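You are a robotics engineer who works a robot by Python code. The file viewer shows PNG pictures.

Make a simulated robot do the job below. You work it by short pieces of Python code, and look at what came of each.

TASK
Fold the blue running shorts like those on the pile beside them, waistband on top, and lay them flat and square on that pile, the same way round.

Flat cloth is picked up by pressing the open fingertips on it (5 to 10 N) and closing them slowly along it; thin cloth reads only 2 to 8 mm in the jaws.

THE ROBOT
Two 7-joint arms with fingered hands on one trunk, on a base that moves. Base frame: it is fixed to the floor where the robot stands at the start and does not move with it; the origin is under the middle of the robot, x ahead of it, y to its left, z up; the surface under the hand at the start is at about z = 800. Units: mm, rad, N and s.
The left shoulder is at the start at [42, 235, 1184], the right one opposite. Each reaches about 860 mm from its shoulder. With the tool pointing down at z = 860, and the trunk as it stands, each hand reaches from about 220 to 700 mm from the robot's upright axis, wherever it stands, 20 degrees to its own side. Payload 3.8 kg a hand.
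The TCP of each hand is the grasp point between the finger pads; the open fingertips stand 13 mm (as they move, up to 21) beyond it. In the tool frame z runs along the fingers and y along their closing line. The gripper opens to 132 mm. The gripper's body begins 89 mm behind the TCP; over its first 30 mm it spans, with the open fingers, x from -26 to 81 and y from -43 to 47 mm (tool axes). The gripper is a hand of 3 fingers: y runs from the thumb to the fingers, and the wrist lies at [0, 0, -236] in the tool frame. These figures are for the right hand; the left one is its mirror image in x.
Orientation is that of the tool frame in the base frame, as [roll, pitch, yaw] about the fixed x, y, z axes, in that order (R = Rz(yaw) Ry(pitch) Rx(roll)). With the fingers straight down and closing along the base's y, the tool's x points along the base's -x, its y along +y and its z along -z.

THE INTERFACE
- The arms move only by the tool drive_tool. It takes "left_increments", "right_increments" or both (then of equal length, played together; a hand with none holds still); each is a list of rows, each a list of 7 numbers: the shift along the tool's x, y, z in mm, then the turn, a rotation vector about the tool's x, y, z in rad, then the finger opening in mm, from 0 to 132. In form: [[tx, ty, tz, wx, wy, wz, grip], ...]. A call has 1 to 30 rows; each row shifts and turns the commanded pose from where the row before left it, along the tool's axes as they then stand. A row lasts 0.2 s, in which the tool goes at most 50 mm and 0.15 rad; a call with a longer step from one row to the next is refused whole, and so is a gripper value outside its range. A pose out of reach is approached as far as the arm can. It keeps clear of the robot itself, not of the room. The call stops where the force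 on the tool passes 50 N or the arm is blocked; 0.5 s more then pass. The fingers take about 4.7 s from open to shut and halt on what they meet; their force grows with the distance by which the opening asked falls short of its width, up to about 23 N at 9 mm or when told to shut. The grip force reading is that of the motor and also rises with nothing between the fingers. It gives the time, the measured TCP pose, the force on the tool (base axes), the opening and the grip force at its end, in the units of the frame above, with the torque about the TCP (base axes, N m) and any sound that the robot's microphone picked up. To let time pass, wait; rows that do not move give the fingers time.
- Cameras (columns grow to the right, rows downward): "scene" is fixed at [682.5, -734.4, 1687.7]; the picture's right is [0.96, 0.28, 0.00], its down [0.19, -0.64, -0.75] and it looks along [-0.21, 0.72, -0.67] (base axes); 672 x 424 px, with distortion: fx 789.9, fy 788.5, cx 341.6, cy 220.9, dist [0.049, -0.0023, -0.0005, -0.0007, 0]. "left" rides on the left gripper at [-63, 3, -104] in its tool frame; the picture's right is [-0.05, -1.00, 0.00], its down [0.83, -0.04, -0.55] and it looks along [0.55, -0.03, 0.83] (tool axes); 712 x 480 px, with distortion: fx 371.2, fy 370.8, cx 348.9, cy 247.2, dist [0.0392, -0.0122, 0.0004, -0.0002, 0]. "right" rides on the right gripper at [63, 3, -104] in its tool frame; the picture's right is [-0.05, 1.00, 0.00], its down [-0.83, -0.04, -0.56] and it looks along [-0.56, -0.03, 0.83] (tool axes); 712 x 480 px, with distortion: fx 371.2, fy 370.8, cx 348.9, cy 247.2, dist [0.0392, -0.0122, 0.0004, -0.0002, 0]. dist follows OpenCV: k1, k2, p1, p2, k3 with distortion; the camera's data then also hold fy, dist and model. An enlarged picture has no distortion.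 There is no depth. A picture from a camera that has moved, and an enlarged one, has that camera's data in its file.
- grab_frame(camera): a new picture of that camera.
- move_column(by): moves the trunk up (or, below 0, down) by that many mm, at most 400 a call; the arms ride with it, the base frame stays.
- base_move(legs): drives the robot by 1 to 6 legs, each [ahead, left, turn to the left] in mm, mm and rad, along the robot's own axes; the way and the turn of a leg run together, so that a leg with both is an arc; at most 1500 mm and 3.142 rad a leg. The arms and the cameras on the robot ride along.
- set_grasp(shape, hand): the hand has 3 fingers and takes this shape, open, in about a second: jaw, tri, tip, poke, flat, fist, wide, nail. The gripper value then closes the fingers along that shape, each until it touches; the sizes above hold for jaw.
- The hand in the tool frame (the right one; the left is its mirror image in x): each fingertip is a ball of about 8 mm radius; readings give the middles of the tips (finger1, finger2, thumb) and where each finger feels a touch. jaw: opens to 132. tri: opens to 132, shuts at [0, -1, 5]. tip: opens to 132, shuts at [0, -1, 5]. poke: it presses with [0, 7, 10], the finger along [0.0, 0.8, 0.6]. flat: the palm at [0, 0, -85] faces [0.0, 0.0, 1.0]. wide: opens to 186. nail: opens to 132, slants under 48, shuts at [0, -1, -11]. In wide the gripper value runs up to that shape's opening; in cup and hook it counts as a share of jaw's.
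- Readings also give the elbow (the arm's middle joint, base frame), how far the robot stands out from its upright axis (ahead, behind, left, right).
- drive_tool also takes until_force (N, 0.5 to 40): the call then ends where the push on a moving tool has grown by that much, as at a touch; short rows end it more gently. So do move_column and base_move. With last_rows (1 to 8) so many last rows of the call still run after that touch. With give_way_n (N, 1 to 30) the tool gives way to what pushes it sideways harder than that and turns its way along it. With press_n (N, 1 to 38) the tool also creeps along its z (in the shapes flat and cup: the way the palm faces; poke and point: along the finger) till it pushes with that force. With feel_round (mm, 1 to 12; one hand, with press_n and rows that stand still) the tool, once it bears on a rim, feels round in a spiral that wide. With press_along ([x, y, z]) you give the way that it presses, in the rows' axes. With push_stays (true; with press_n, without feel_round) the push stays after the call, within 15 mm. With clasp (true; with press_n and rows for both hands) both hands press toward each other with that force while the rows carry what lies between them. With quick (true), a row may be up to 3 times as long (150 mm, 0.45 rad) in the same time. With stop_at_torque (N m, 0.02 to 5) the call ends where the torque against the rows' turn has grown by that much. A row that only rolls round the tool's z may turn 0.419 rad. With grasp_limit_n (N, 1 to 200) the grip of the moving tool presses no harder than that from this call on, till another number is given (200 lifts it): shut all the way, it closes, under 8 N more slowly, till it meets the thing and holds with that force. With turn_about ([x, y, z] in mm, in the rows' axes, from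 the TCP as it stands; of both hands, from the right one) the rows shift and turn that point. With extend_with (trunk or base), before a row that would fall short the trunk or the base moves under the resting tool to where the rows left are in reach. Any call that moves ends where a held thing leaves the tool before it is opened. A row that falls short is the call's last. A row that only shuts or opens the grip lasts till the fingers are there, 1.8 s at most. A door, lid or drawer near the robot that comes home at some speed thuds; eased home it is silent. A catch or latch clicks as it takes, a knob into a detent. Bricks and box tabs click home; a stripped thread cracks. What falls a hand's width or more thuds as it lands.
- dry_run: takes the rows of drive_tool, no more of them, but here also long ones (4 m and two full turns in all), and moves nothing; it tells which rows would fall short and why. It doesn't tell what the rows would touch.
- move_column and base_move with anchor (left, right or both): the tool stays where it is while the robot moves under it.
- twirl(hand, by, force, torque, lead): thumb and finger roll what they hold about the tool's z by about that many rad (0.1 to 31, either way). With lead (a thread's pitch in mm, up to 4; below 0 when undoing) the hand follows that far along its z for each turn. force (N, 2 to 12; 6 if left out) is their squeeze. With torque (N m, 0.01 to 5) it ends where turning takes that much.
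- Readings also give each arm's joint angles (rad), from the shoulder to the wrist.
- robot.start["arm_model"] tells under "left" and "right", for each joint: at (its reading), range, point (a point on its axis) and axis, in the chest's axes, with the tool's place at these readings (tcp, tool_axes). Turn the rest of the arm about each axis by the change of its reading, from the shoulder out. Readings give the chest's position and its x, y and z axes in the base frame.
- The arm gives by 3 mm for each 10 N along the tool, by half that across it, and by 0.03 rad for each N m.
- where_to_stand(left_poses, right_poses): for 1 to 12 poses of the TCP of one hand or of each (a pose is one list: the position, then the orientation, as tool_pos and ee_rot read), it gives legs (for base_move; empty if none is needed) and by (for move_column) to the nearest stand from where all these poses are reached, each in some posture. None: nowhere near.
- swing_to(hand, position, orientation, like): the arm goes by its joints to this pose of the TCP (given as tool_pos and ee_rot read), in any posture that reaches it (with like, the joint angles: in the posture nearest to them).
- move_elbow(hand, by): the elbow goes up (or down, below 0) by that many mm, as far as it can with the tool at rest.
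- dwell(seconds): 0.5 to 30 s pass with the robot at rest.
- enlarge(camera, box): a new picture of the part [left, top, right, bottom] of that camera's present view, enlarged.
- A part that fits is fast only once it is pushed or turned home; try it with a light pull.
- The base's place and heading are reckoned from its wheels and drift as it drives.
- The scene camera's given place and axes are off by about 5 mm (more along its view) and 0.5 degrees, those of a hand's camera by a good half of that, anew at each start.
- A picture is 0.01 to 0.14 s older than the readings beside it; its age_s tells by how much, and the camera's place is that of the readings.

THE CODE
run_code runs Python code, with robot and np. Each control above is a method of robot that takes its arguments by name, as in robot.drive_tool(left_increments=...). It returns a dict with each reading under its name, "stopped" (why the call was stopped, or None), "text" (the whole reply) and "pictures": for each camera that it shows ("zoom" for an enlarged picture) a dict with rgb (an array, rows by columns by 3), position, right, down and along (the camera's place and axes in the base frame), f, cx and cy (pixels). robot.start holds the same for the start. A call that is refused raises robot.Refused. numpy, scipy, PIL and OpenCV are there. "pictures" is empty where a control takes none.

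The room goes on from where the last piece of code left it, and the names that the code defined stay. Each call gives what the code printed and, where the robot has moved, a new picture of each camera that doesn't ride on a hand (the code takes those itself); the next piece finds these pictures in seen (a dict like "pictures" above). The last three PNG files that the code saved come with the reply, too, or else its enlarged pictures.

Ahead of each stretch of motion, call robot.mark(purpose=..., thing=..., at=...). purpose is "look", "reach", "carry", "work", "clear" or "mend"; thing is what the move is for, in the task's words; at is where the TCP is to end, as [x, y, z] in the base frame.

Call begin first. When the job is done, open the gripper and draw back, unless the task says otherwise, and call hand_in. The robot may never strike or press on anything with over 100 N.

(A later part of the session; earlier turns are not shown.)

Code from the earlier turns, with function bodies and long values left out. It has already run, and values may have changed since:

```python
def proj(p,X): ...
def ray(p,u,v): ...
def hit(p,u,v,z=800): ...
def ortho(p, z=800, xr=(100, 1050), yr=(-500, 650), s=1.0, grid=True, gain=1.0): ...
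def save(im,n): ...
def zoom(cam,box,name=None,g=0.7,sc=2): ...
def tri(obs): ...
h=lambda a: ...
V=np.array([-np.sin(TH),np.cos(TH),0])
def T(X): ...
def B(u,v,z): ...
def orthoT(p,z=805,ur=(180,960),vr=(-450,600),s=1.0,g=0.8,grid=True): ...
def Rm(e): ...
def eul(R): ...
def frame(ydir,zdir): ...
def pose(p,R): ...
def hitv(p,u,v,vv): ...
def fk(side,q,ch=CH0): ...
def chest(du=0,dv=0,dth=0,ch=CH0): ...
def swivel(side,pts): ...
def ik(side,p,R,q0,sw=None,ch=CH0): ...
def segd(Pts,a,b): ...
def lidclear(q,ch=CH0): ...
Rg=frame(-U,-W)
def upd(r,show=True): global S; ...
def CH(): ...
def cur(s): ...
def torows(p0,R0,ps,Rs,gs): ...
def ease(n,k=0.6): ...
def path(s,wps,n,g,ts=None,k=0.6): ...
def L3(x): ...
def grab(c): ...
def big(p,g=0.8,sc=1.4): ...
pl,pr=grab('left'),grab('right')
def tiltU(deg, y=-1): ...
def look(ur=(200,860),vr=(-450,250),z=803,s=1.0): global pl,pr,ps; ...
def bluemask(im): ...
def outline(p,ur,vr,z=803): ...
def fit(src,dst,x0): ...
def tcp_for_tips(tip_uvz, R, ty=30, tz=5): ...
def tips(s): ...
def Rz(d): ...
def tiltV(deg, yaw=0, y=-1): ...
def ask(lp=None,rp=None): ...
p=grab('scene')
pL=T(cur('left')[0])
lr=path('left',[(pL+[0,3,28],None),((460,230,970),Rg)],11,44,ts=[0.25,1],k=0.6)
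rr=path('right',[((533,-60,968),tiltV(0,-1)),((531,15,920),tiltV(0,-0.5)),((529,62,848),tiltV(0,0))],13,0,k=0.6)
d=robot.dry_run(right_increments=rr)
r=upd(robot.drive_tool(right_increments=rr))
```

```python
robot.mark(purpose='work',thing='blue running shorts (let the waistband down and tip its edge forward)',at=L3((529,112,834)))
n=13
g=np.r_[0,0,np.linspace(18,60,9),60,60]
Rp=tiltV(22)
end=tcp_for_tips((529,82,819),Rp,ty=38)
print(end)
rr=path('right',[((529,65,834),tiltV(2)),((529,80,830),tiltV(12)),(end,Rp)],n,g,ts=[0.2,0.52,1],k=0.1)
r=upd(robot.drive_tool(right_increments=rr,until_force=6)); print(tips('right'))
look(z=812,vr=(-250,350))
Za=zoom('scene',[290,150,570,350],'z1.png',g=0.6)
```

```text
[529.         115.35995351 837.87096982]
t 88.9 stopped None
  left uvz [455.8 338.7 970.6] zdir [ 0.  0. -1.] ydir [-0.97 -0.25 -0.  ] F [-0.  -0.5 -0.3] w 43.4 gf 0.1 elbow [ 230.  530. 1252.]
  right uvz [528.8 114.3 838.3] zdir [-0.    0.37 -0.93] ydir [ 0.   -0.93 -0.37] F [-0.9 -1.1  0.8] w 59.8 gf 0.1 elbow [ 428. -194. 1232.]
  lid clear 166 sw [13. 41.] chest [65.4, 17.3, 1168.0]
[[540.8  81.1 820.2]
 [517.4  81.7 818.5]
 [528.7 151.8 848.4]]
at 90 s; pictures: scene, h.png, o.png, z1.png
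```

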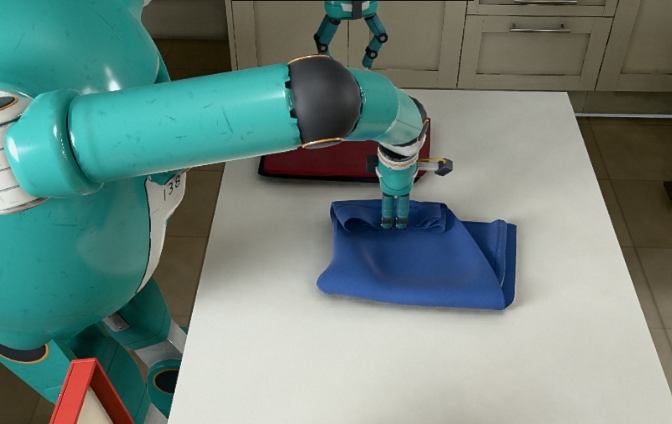

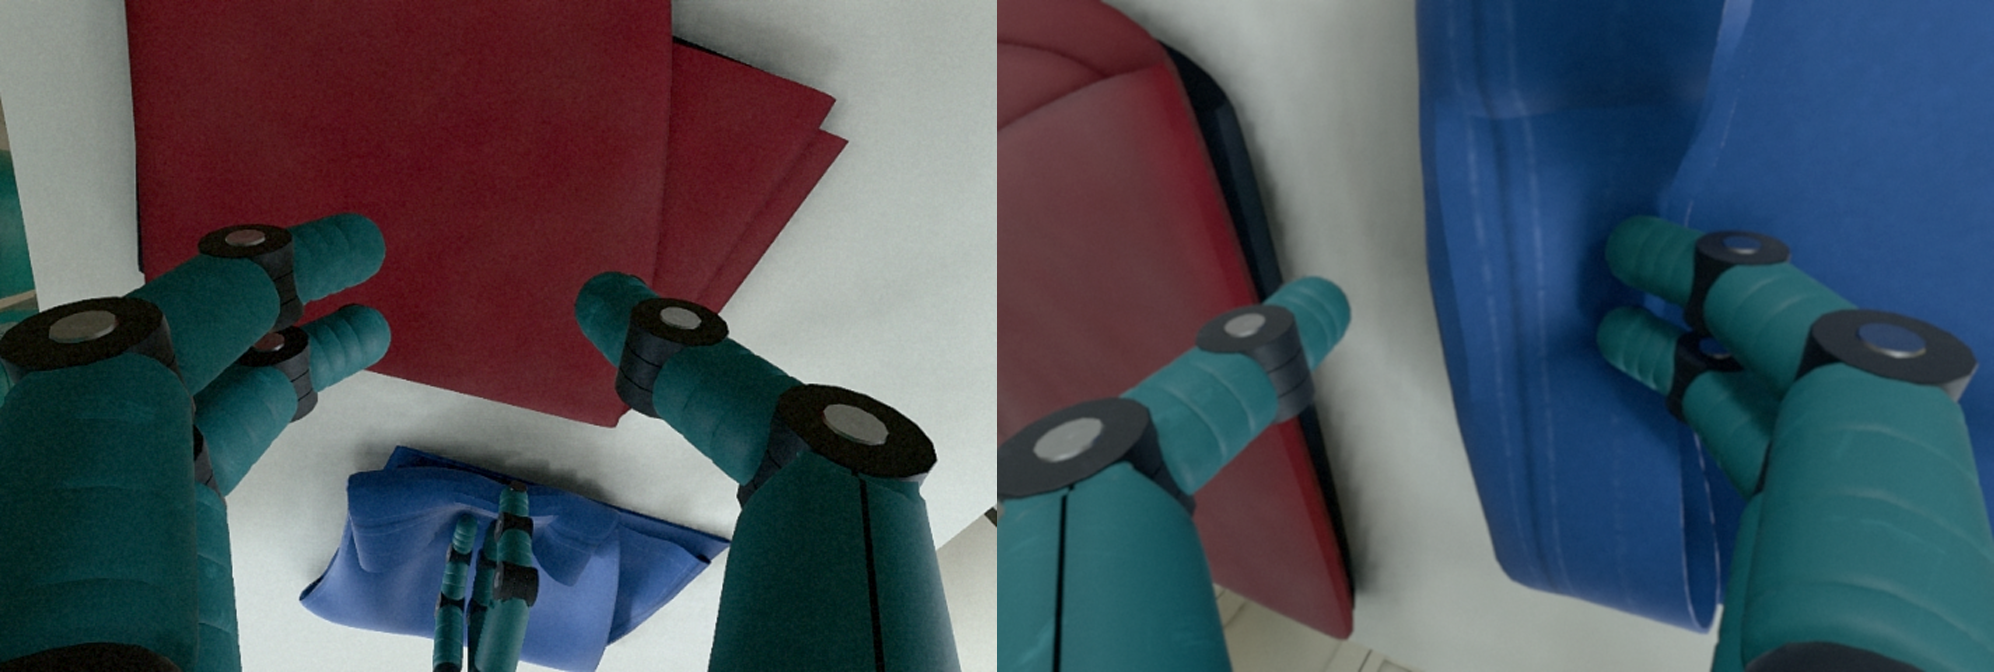

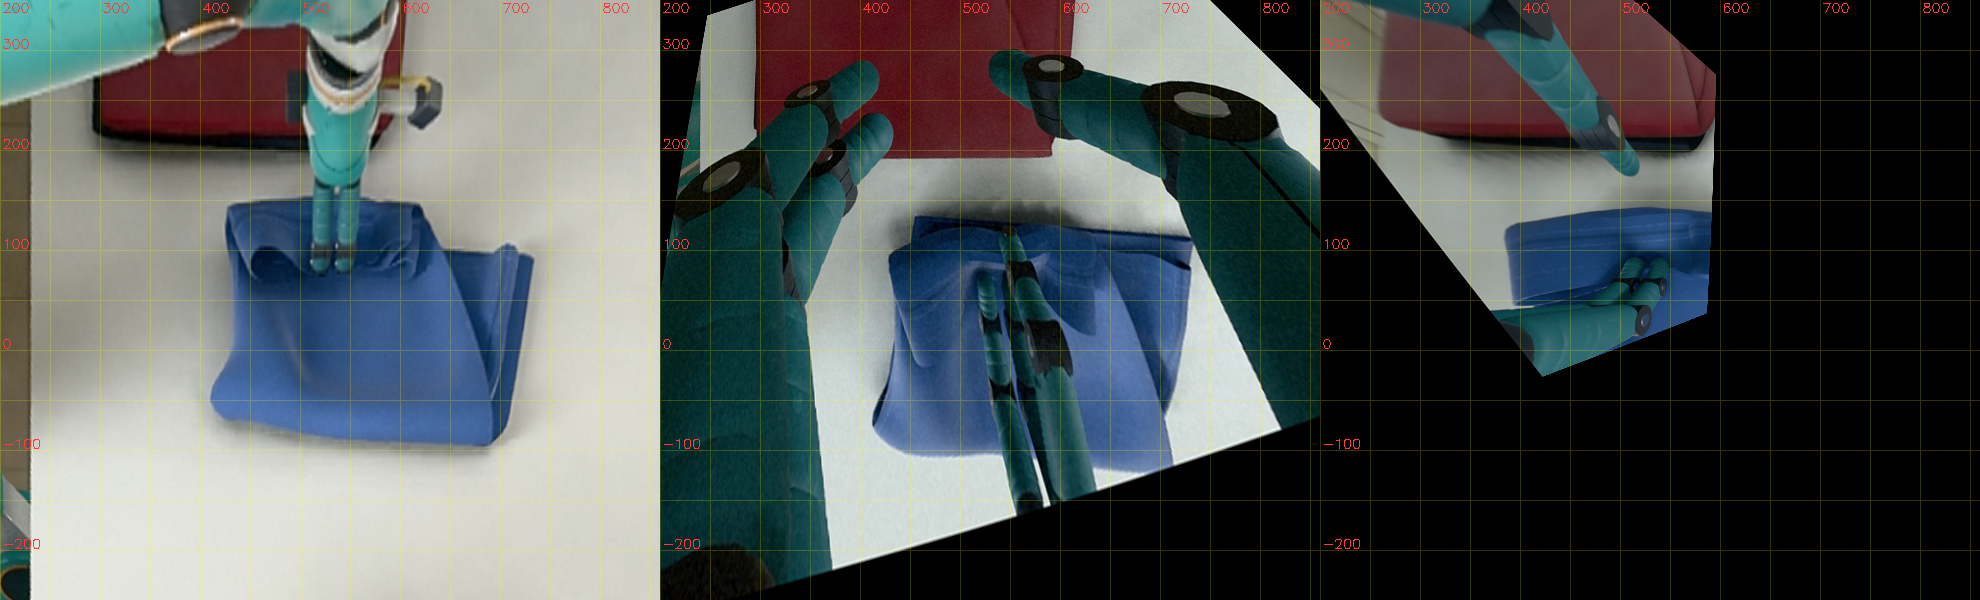

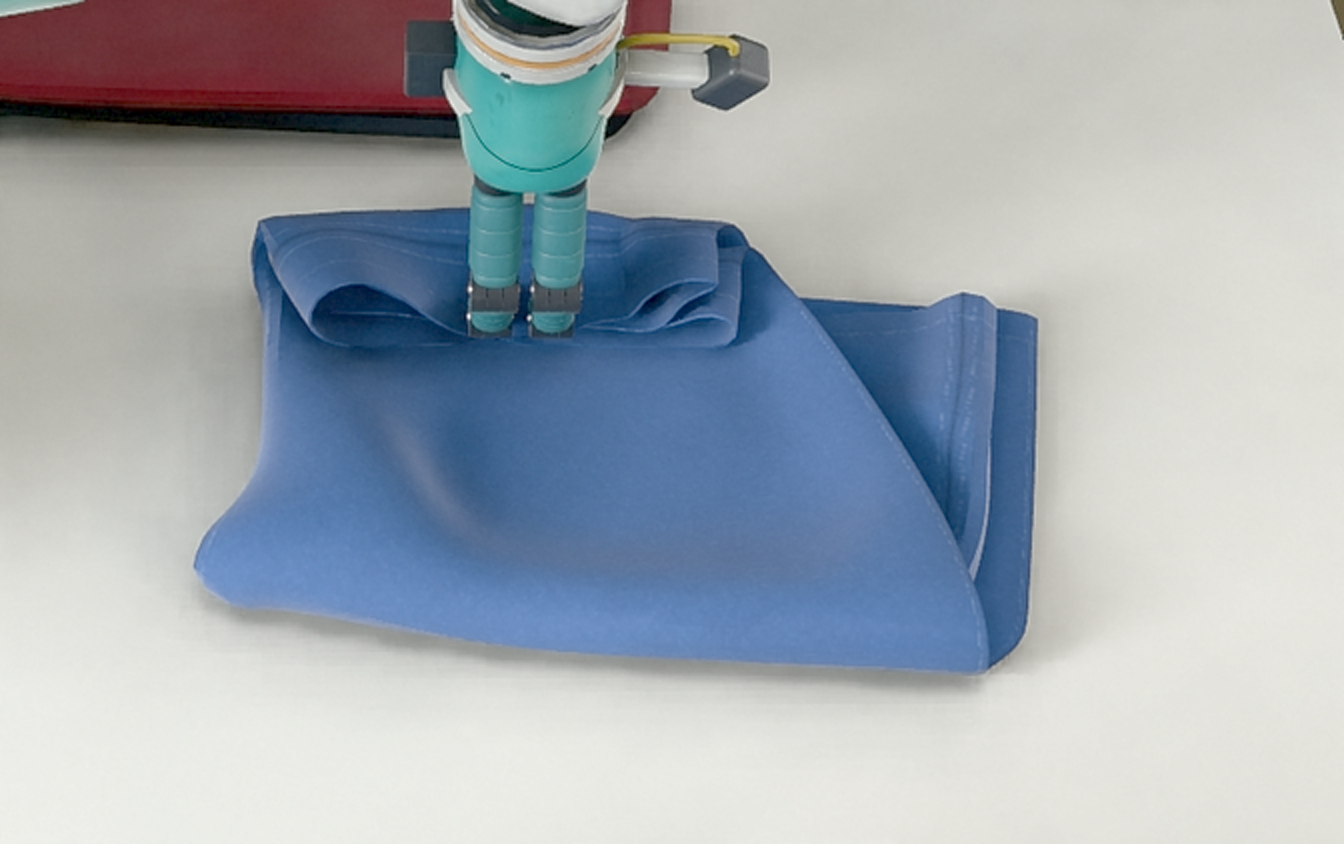

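```python
robot.mark(purpose='reach',thing='folded blue shorts (crease)',at=L3((645,-72,822)))
pR=T(cur('right')[0])
Rc=tiltV(7,-5)
n=18
rr=path('right',[(pR+[0,-3,35],None),((590,30,925),tiltV(14,-2)),((645,-75,895),Rc)],n,np.linspace(60,72,n),ts=[0.18,0.55,1],k=0.5)
lr=path('left',[((462,-55,895),Rc)],n,72,k=0.6)
d=robot.dry_run(left_increments=lr,right_increments=rr); print(d['text'])
if 'every row' in d['text']:
    r=upd(robot.drive_tool(left_increments=lr,right_increments=rr))
    look(z=812,vr=(-250,350))
    Za=zoom('scene',[290,150,570,350],'z1.png',g=0.6)
```

```text
every row is in reach
left fingertips at the last pose, as now bent (base frame): [[454.0, 36.0, 887.0], [477.0, 40.0, 887.0], [455.0, 97.0, 895.0]]
right fingertips at the last pose, as now bent (base frame): [[660.0, 61.0, 884.0], [636.0, 57.0, 884.0], [635.0, 133.0, 894.0]]
t 94.0 stopped None
  left uvz [461.6 -54.6 895.3] zdir [ 0.01  0.12 -0.99] ydir [-0.09 -0.99 -0.12] F [ 0.3 -0.5 -0.4] w 71.5 gf 0.0 elbow [ 419.  208. 1079.]
  right uvz [644.6 -74.8 893.5] zdir [ 0.01  0.12 -0.99] ydir [-0.09 -0.99 -0.13] F [-0.8  0.3 -0.5] w 71.0 gf 0.0 elbow [ 426. -268. 1252.]
  lid clear 156 sw [-21.  42.] chest [65.5, 17.3, 1168.0]
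at 94 s; pictures: scene, h.png, o.png, z1.png
```

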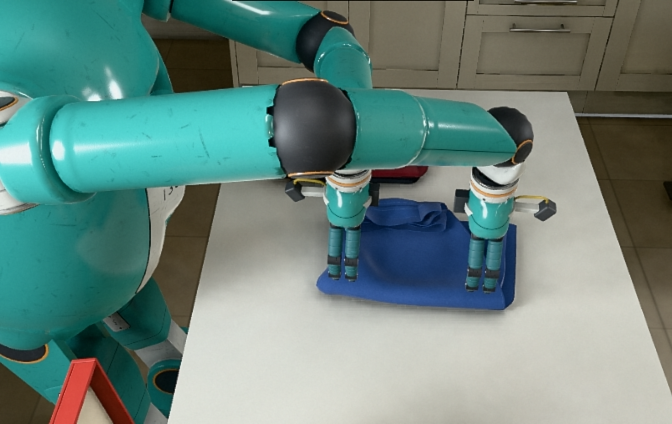

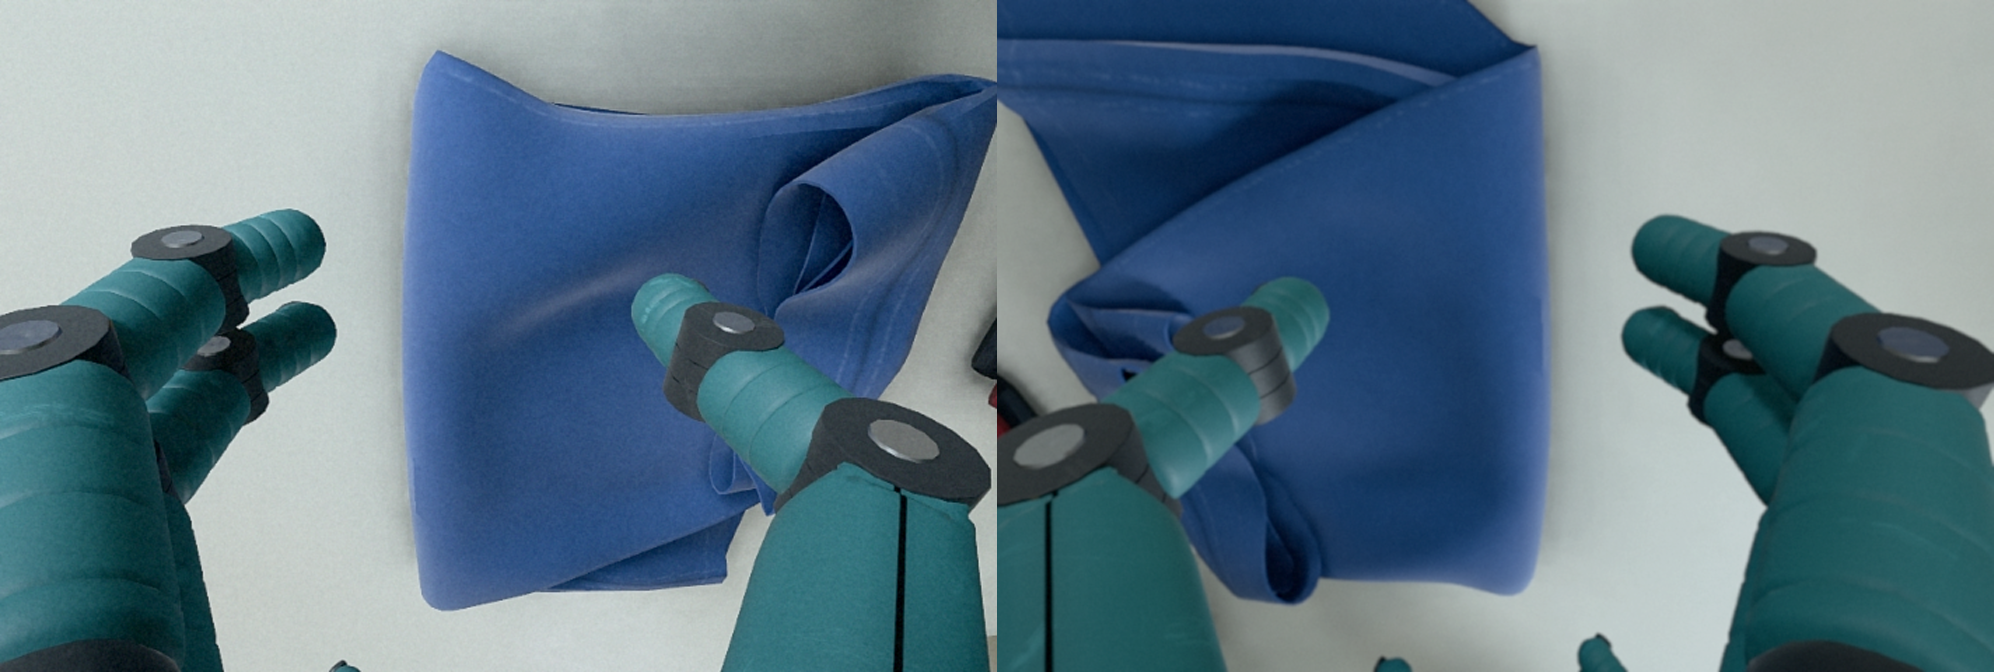

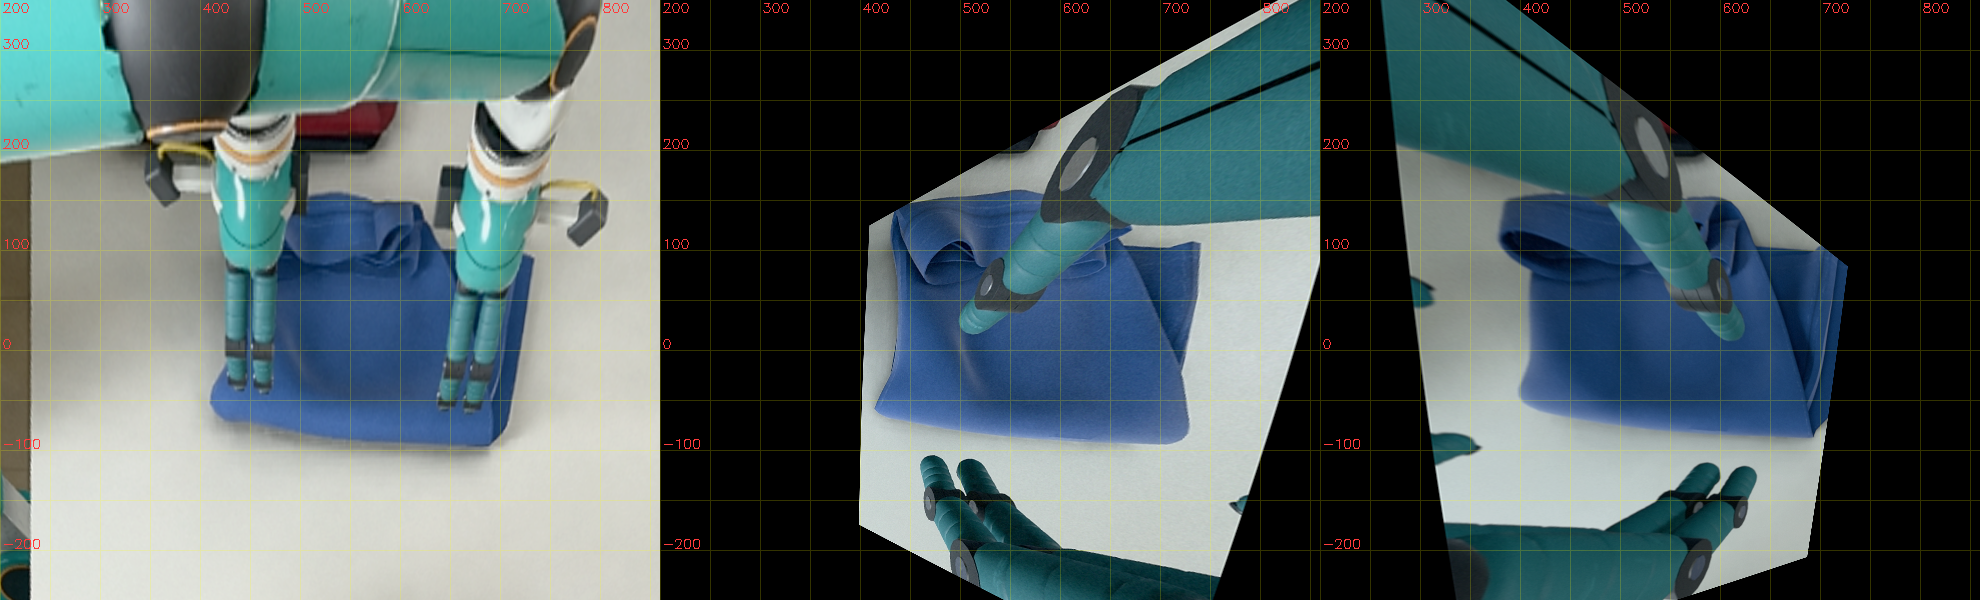

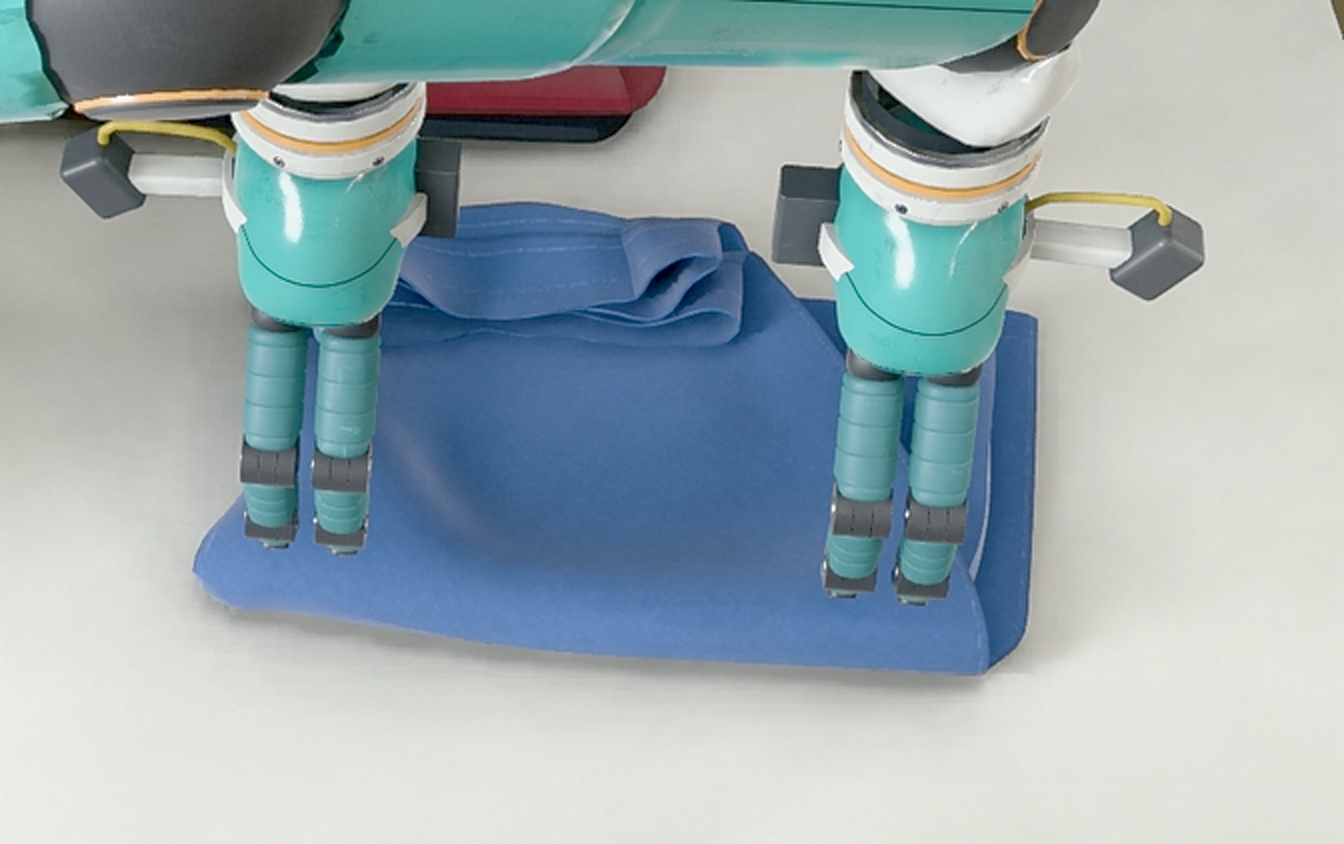

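```python
print('roll near tip',T(tri([(pl,(437-0.2)/1.4,50/1.4),(Za,h(195),h(565))])[0]))
Rc=tiltV(5,-5)
robot.mark(purpose='reach',thing='folded blue shorts (crease)',at=L3((637,-60,818)))
lr=path('left',[((474,-54,828),Rc)],5,64,k=0.7); rr=path('right',[((637,-62,824),Rc)],5,64,k=0.7)
r=upd(robot.drive_tool(left_increments=lr,right_increments=rr),False)
z=[[0,0,0,0,0,0,64]]*7
r=upd(robot.drive_tool(left_increments=z,right_increments=z,press_n=6)); print(tips('left'),tips('right'))
print([l for l in r['text'].split('\n') if 'touch' in l])
look(z=812,vr=(-250,350))
Za=zoom('scene',[290,150,570,350],'z1.png',g=0.6)
```

```text
roll near tip [412.20292503 -58.8926871  821.7       ]
t 97.4 stopped None
  left uvz [474.1 -54.5 819.2] zdir [ 0.01  0.08 -1.  ] ydir [-0.09 -0.99 -0.08] F [ 0.6 -0.1  7.5] w 63.2 gf 0.1 elbow [ 411.  219. 1055.]
  right uvz [637.1 -60.9 812.8] zdir [ 0.01  0.08 -1.  ] ydir [-0.09 -0.99 -0.08] F [-0.7 -1.2  7.3] w 63.4 gf 0.1 elbow [ 434. -240. 1200.]
  lid clear 154 sw [-18.  43.] chest [64.1, 17.0, 1168.8]
[[458.3 -91.4 811.4]
 [482.1 -93.7 812. ]
 [477.9 -13.6 819.1]] [[ 645.8 -100.7  804.2]
 [ 622.4  -98.6  803.7]
 [ 641.2  -19.3  812.4]]
['left_touch: [[-10.2, 40.3, 14.5], [11.6, 39.4, 13.7], -]', 'right_touch: [[6.7, 40.8, 14.1], [-15.0, 41.4, 14.6], -]']
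at 97 s; pictures: scene, h.png, o.png, z1.png
```

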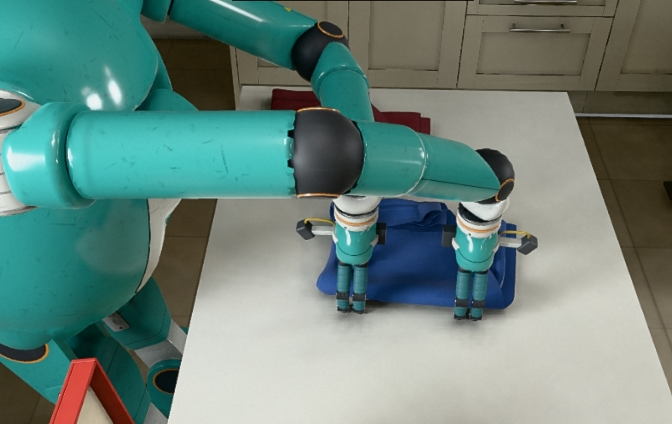

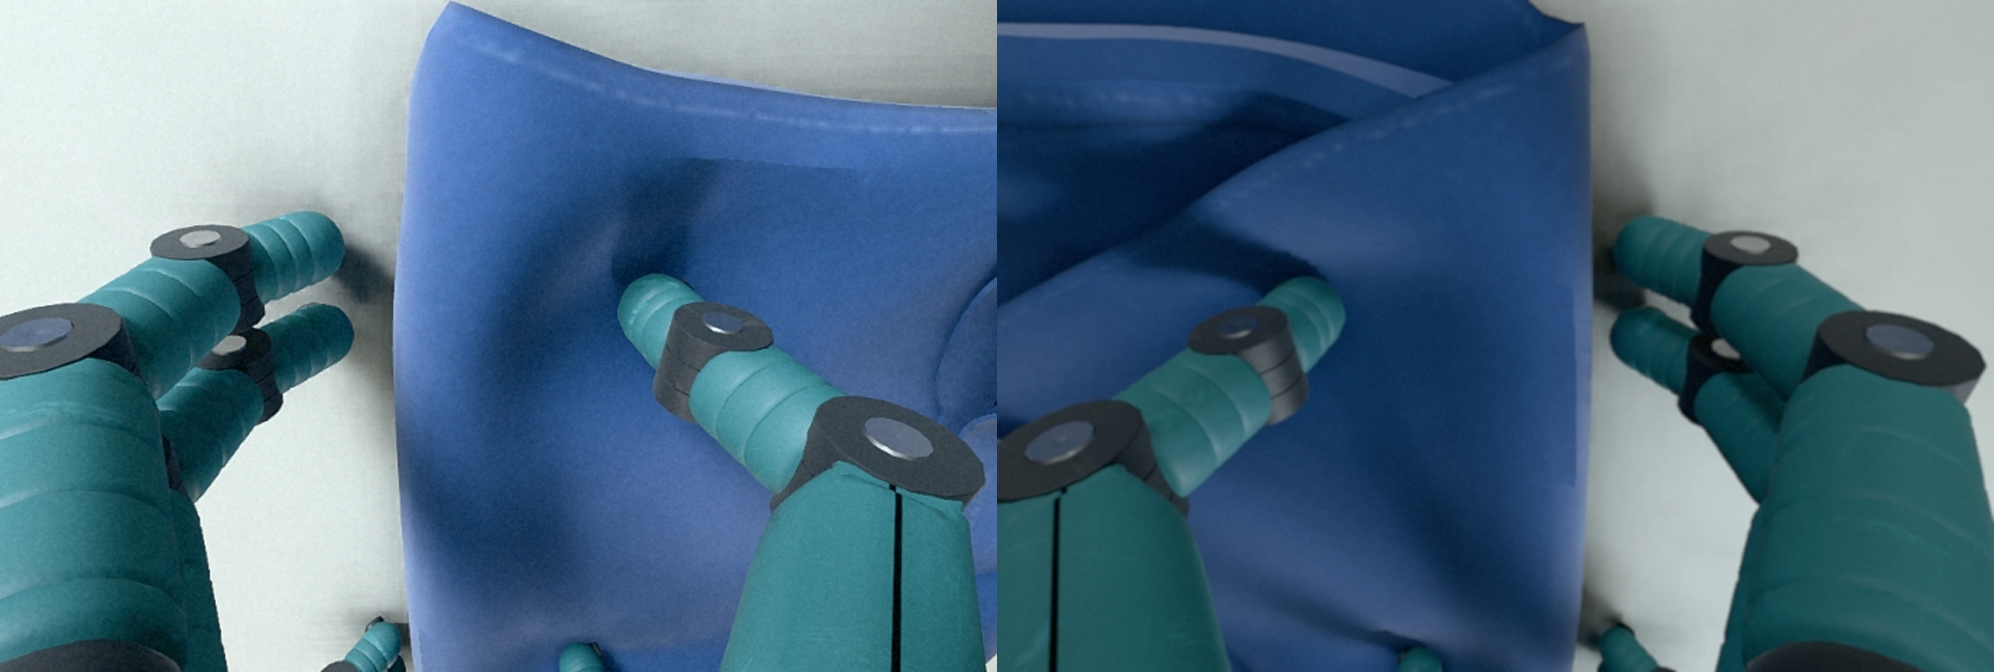

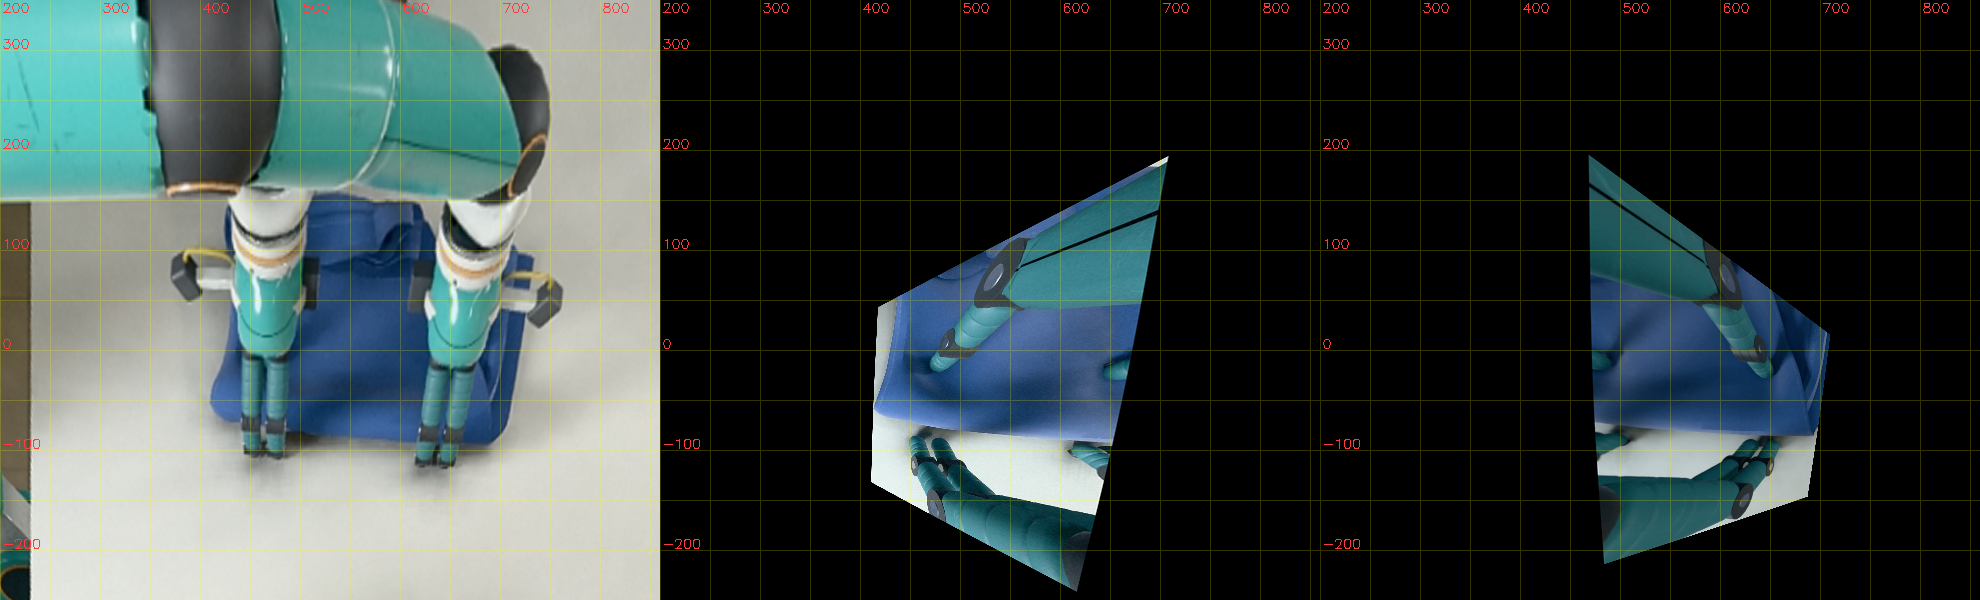

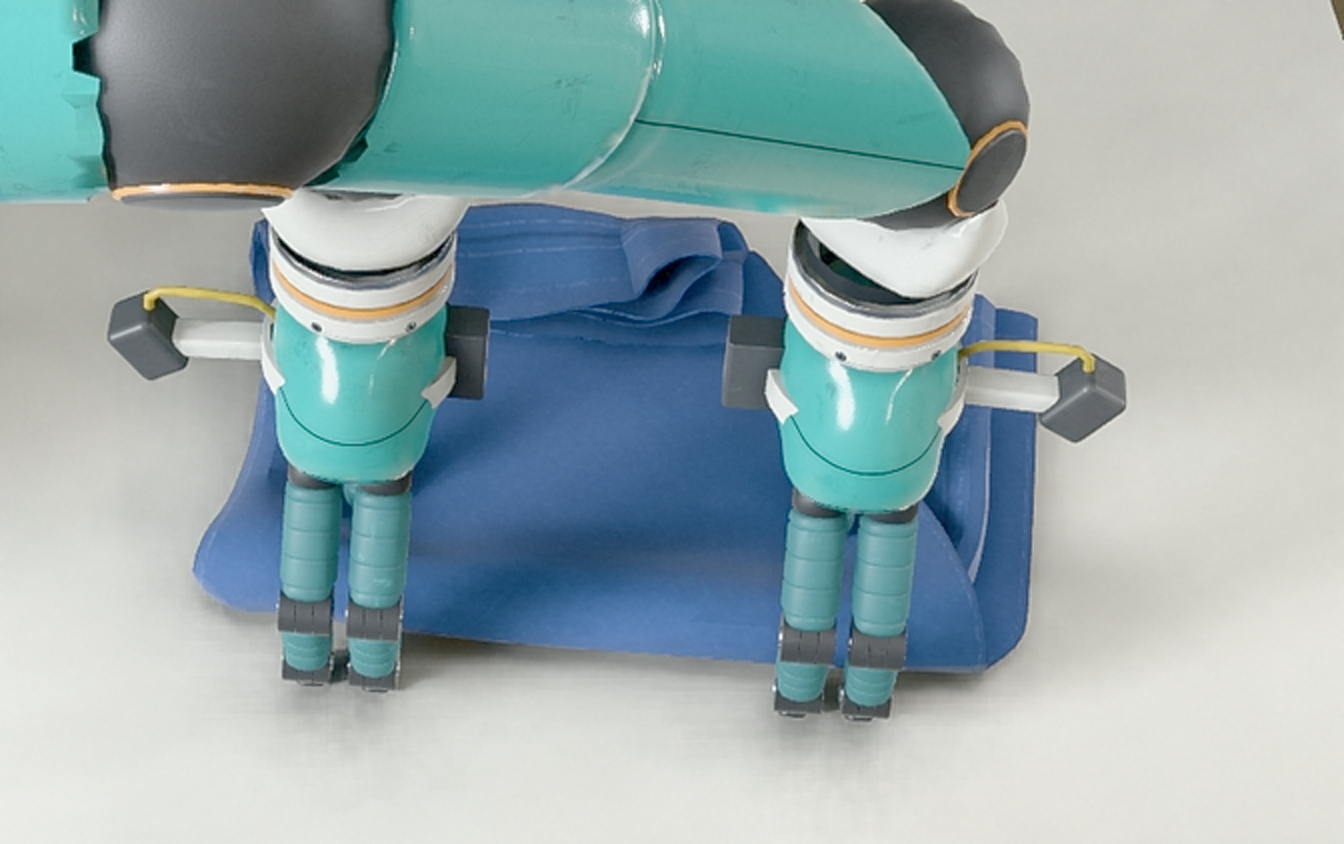

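```python
robot.mark(purpose='work',thing='folded blue shorts (grip the crease)',at=L3((639,-38,814)))
def closerows(s,g0,g1,n,pre=2):
    p0,R0=cur(s); dirv=Rz(-5)@V
    gs=np.linspace(g0,g1,n+1)[1:]
    ps=[p0]*pre;Rs=[R0]*pre;G=[g0]*pre
    for g in gs:
        ge=max(g,14)
        th=max(4.5,np.degrees(np.arcsin(5.3/(ge+16))))
        ps.append(p0+dirv*(g0-ge)/2);Rs.append(tiltV(th,-5));G.append(g)
    return torows(p0,R0,ps,Rs,G)
r=upd(robot.drive_tool(left_increments=closerows('left',64,32,9,0),right_increments=closerows('right',64,32,9,0),press_n=6)); print(tips('left'),tips('right'))
print([l for l in r['text'].split('\n') if 'touch' in l])
look(z=812,vr=(-250,350))
Za=zoom('scene',[290,150,570,350],'z1.png',g=0.6)
```

```text
t 99.7 stopped None
  left uvz [475.6 -39.  818.8] zdir [ 0.01  0.12 -0.99] ydir [-0.09 -0.99 -0.12] F [ 0.7 -2.6  5.8] w 25.7 gf 2.0 elbow [ 412.  226. 1057.]
  right uvz [638.7 -44.9 812.4] zdir [ 0.01  0.11 -0.99] ydir [-0.09 -0.99 -0.11] F [-1.9 -1.7  7.4] w 25.0 gf 4.0 elbow [ 433. -233. 1195.]
  lid clear 155 sw [-17.  42.] chest [64.2, 16.7, 1168.8]
[[461.5 -55.4 813.5]
 [485.6 -59.4 812.4]
 [476.8 -21.9 818.6]] [[649.6 -64.7 806.4]
 [624.6 -62.1 806.5]
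 [640.1 -30.4 813.2]]
[]
at 100 s; pictures: scene, h.png, o.png, z1.png
```

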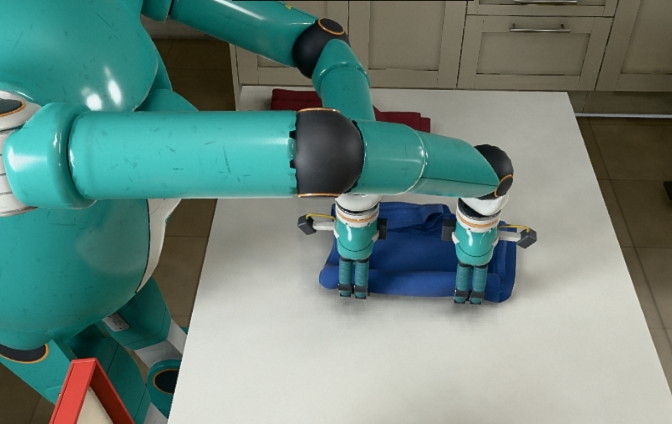

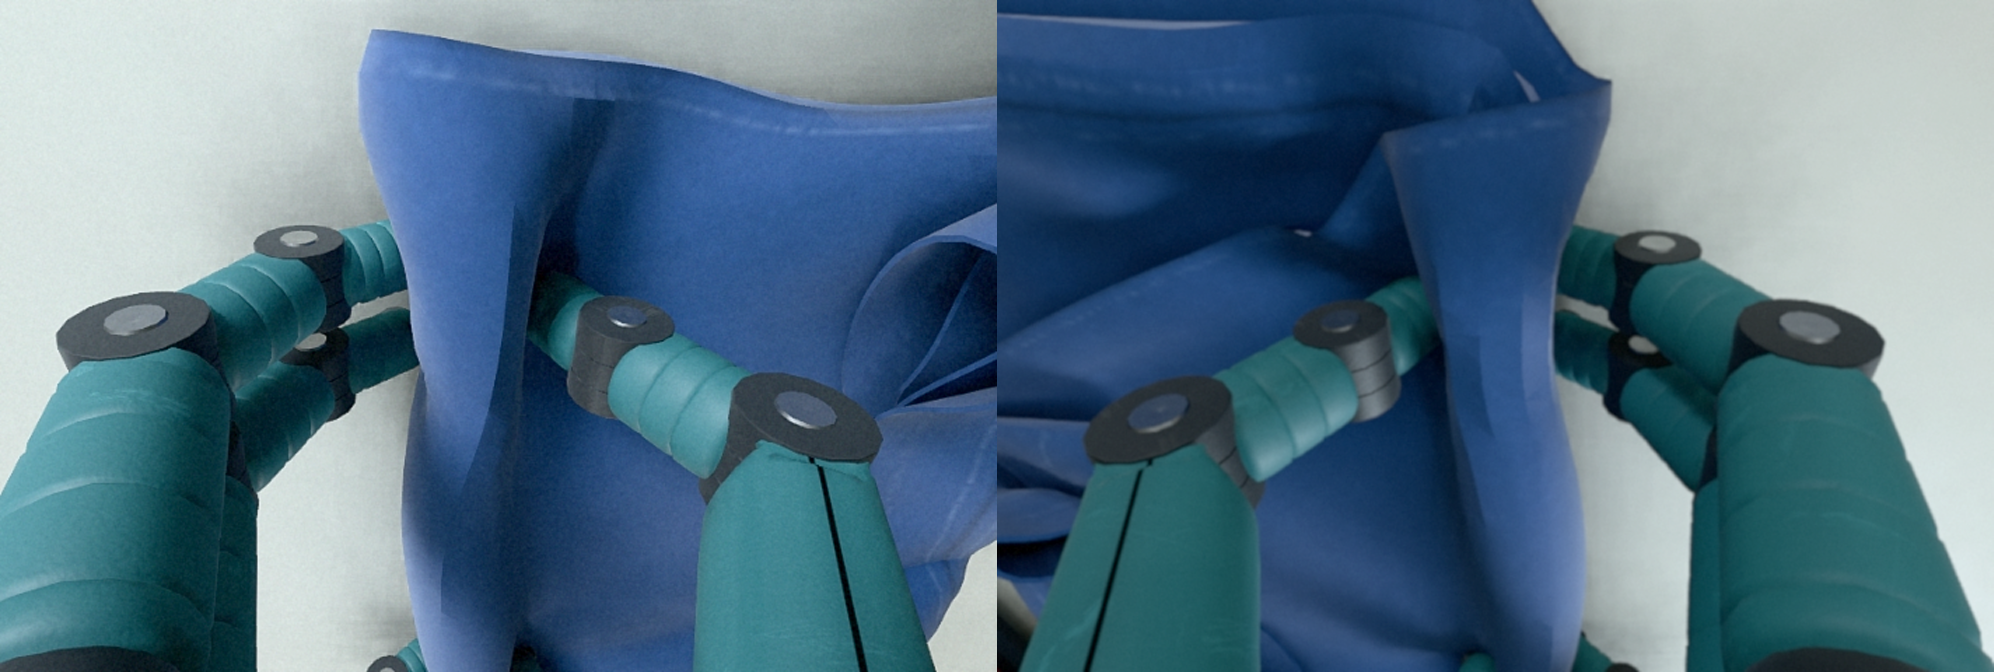

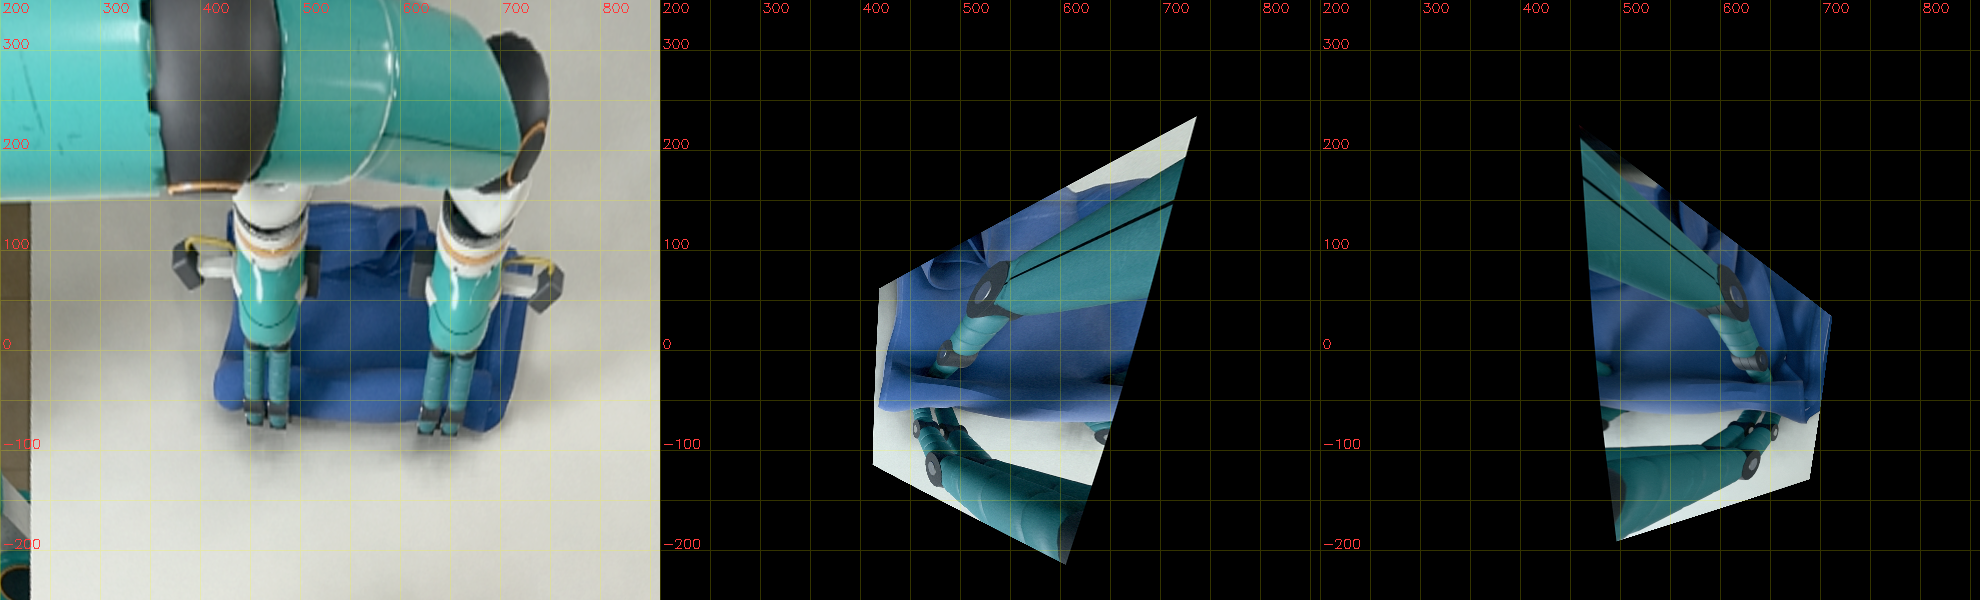

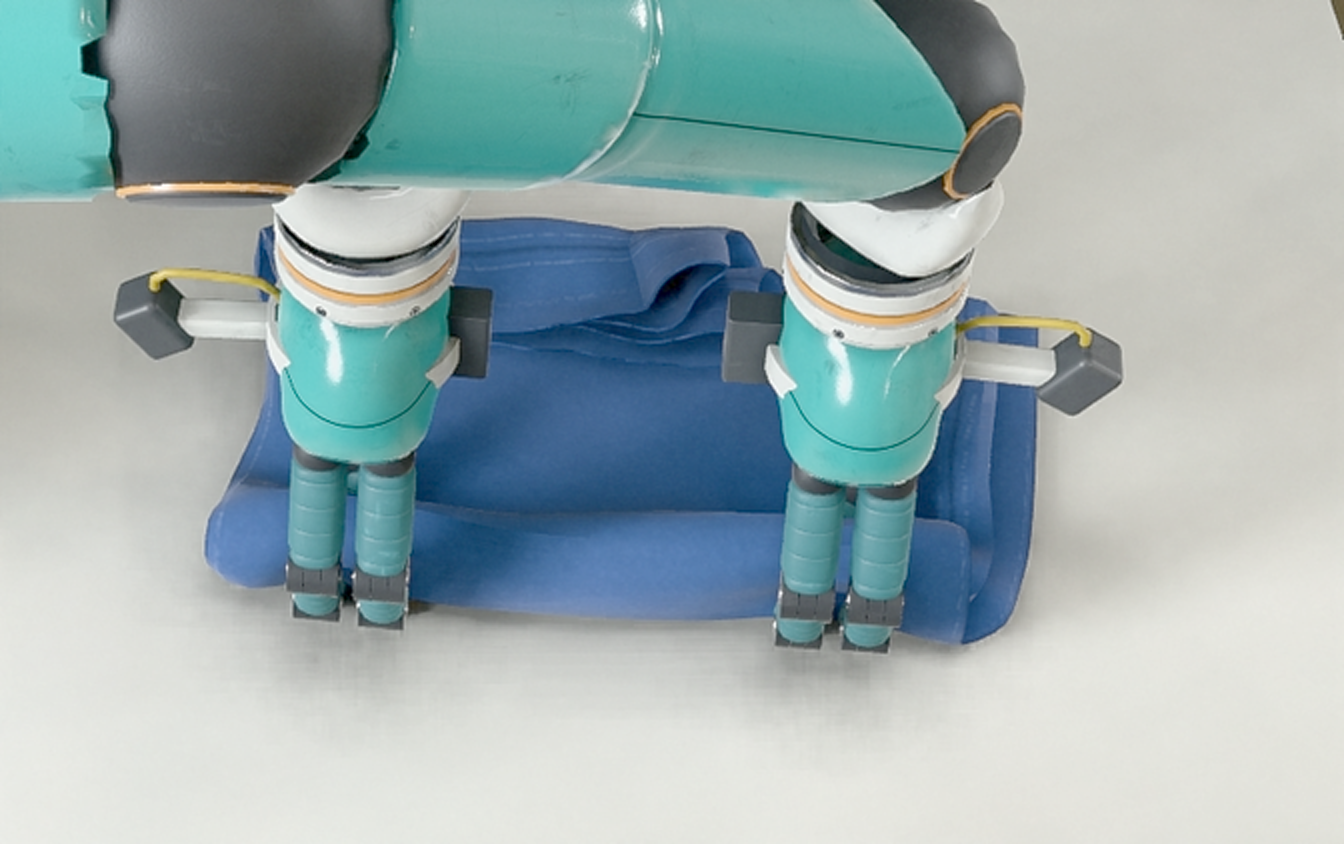

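```python
def finish(s):
    p0,R0=cur(s); dirv=Rz(-5)@V
    G=[20,14,8,0,0,0]; ps=[p0+dirv*d for d in (2,4,4,4,4,4)]; Rs=[tiltV(t,-5) for t in (7.5,9,9,9,9,9)]
    return torows(p0,R0,ps,Rs,G)
r=upd(robot.drive_tool(left_increments=finish('left'),right_increments=finish('right'),press_n=5)); print(tips('left'),tips('right'))
GL,GR=T(cur('left')[0]),T(cur('right')[0])
robot.mark(purpose='carry',thing='folded blue shorts',at=L3(GR+[-15,35,110]))
Rc2=tiltV(10,-4)
lr=path('left',[(GL+[0,5,30],None),(GL+[-15,35,110],Rc2)],8,0,k=0.6); rr=path('right',[(GR+[0,5,30],None),(GR+[-15,37,110],Rc2)],8,0,k=0.6)
r=upd(robot.drive_tool(left_increments=lr,right_increments=rr)); print(r['left_fingertips'],r['right_fingertips'])
look(z=812,vr=(-250,350))
Za=zoom('scene',[290,150,570,350],'z1.png',g=0.6)
```

```text
t 101.8 stopped None
  left uvz [476.8 -34.  818.9] zdir [ 0.02  0.16 -0.99] ydir [-0.09 -0.98 -0.16] F [ 0.9 -1.5  5.4] w 14.6 gf 23.2 elbow [ 412.  222. 1059.]
  right uvz [639.2 -41.  813.7] zdir [ 0.01  0.16 -0.99] ydir [-0.08 -0.98 -0.16] F [-1.6 -1.   6.1] w 17.9 gf 24.0 elbow [ 433. -241. 1192.]
  lid clear 152 sw [-16.  40.] chest [64.4, 16.9, 1168.7]
[[463.3 -44.  814.1]
 [488.  -46.1 814. ]
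 [477.7 -23.9 819.1]] [[651.  -54.5 808. ]
 [626.3 -53.2 808.6]
 [640.5 -28.6 813.7]]
t 104.0 stopped None
  left uvz [465.7  -2.  918.6] zdir [ 0.01  0.17 -0.99] ydir [-0.08 -0.98 -0.17] F [-0.2 -0.4 -1. ] w 12.5 gf 23.3 elbow [ 421.  245. 1081.]
  right uvz [624.   -3.3 921.6] zdir [ 0.01  0.17 -0.99] ydir [-0.07 -0.98 -0.17] F [-0.8  0.3 -1.5] w 16.9 gf 23.1 elbow [ 424. -240. 1264.]
  lid clear 163 sw [-23.  39.] chest [65.5, 17.4, 1168.1]
[[-12.2, 10.4, 3.8], [11.7, 10.9, 4.3], [-0.4, -9.8, 2.1]] [[12.9, 13.2, 3.6], [-11.9, 14.3, 3.6], [0.3, -12.3, 2.0]]
at 106 s; pictures: scene, h.png, o.png, z1.png
```

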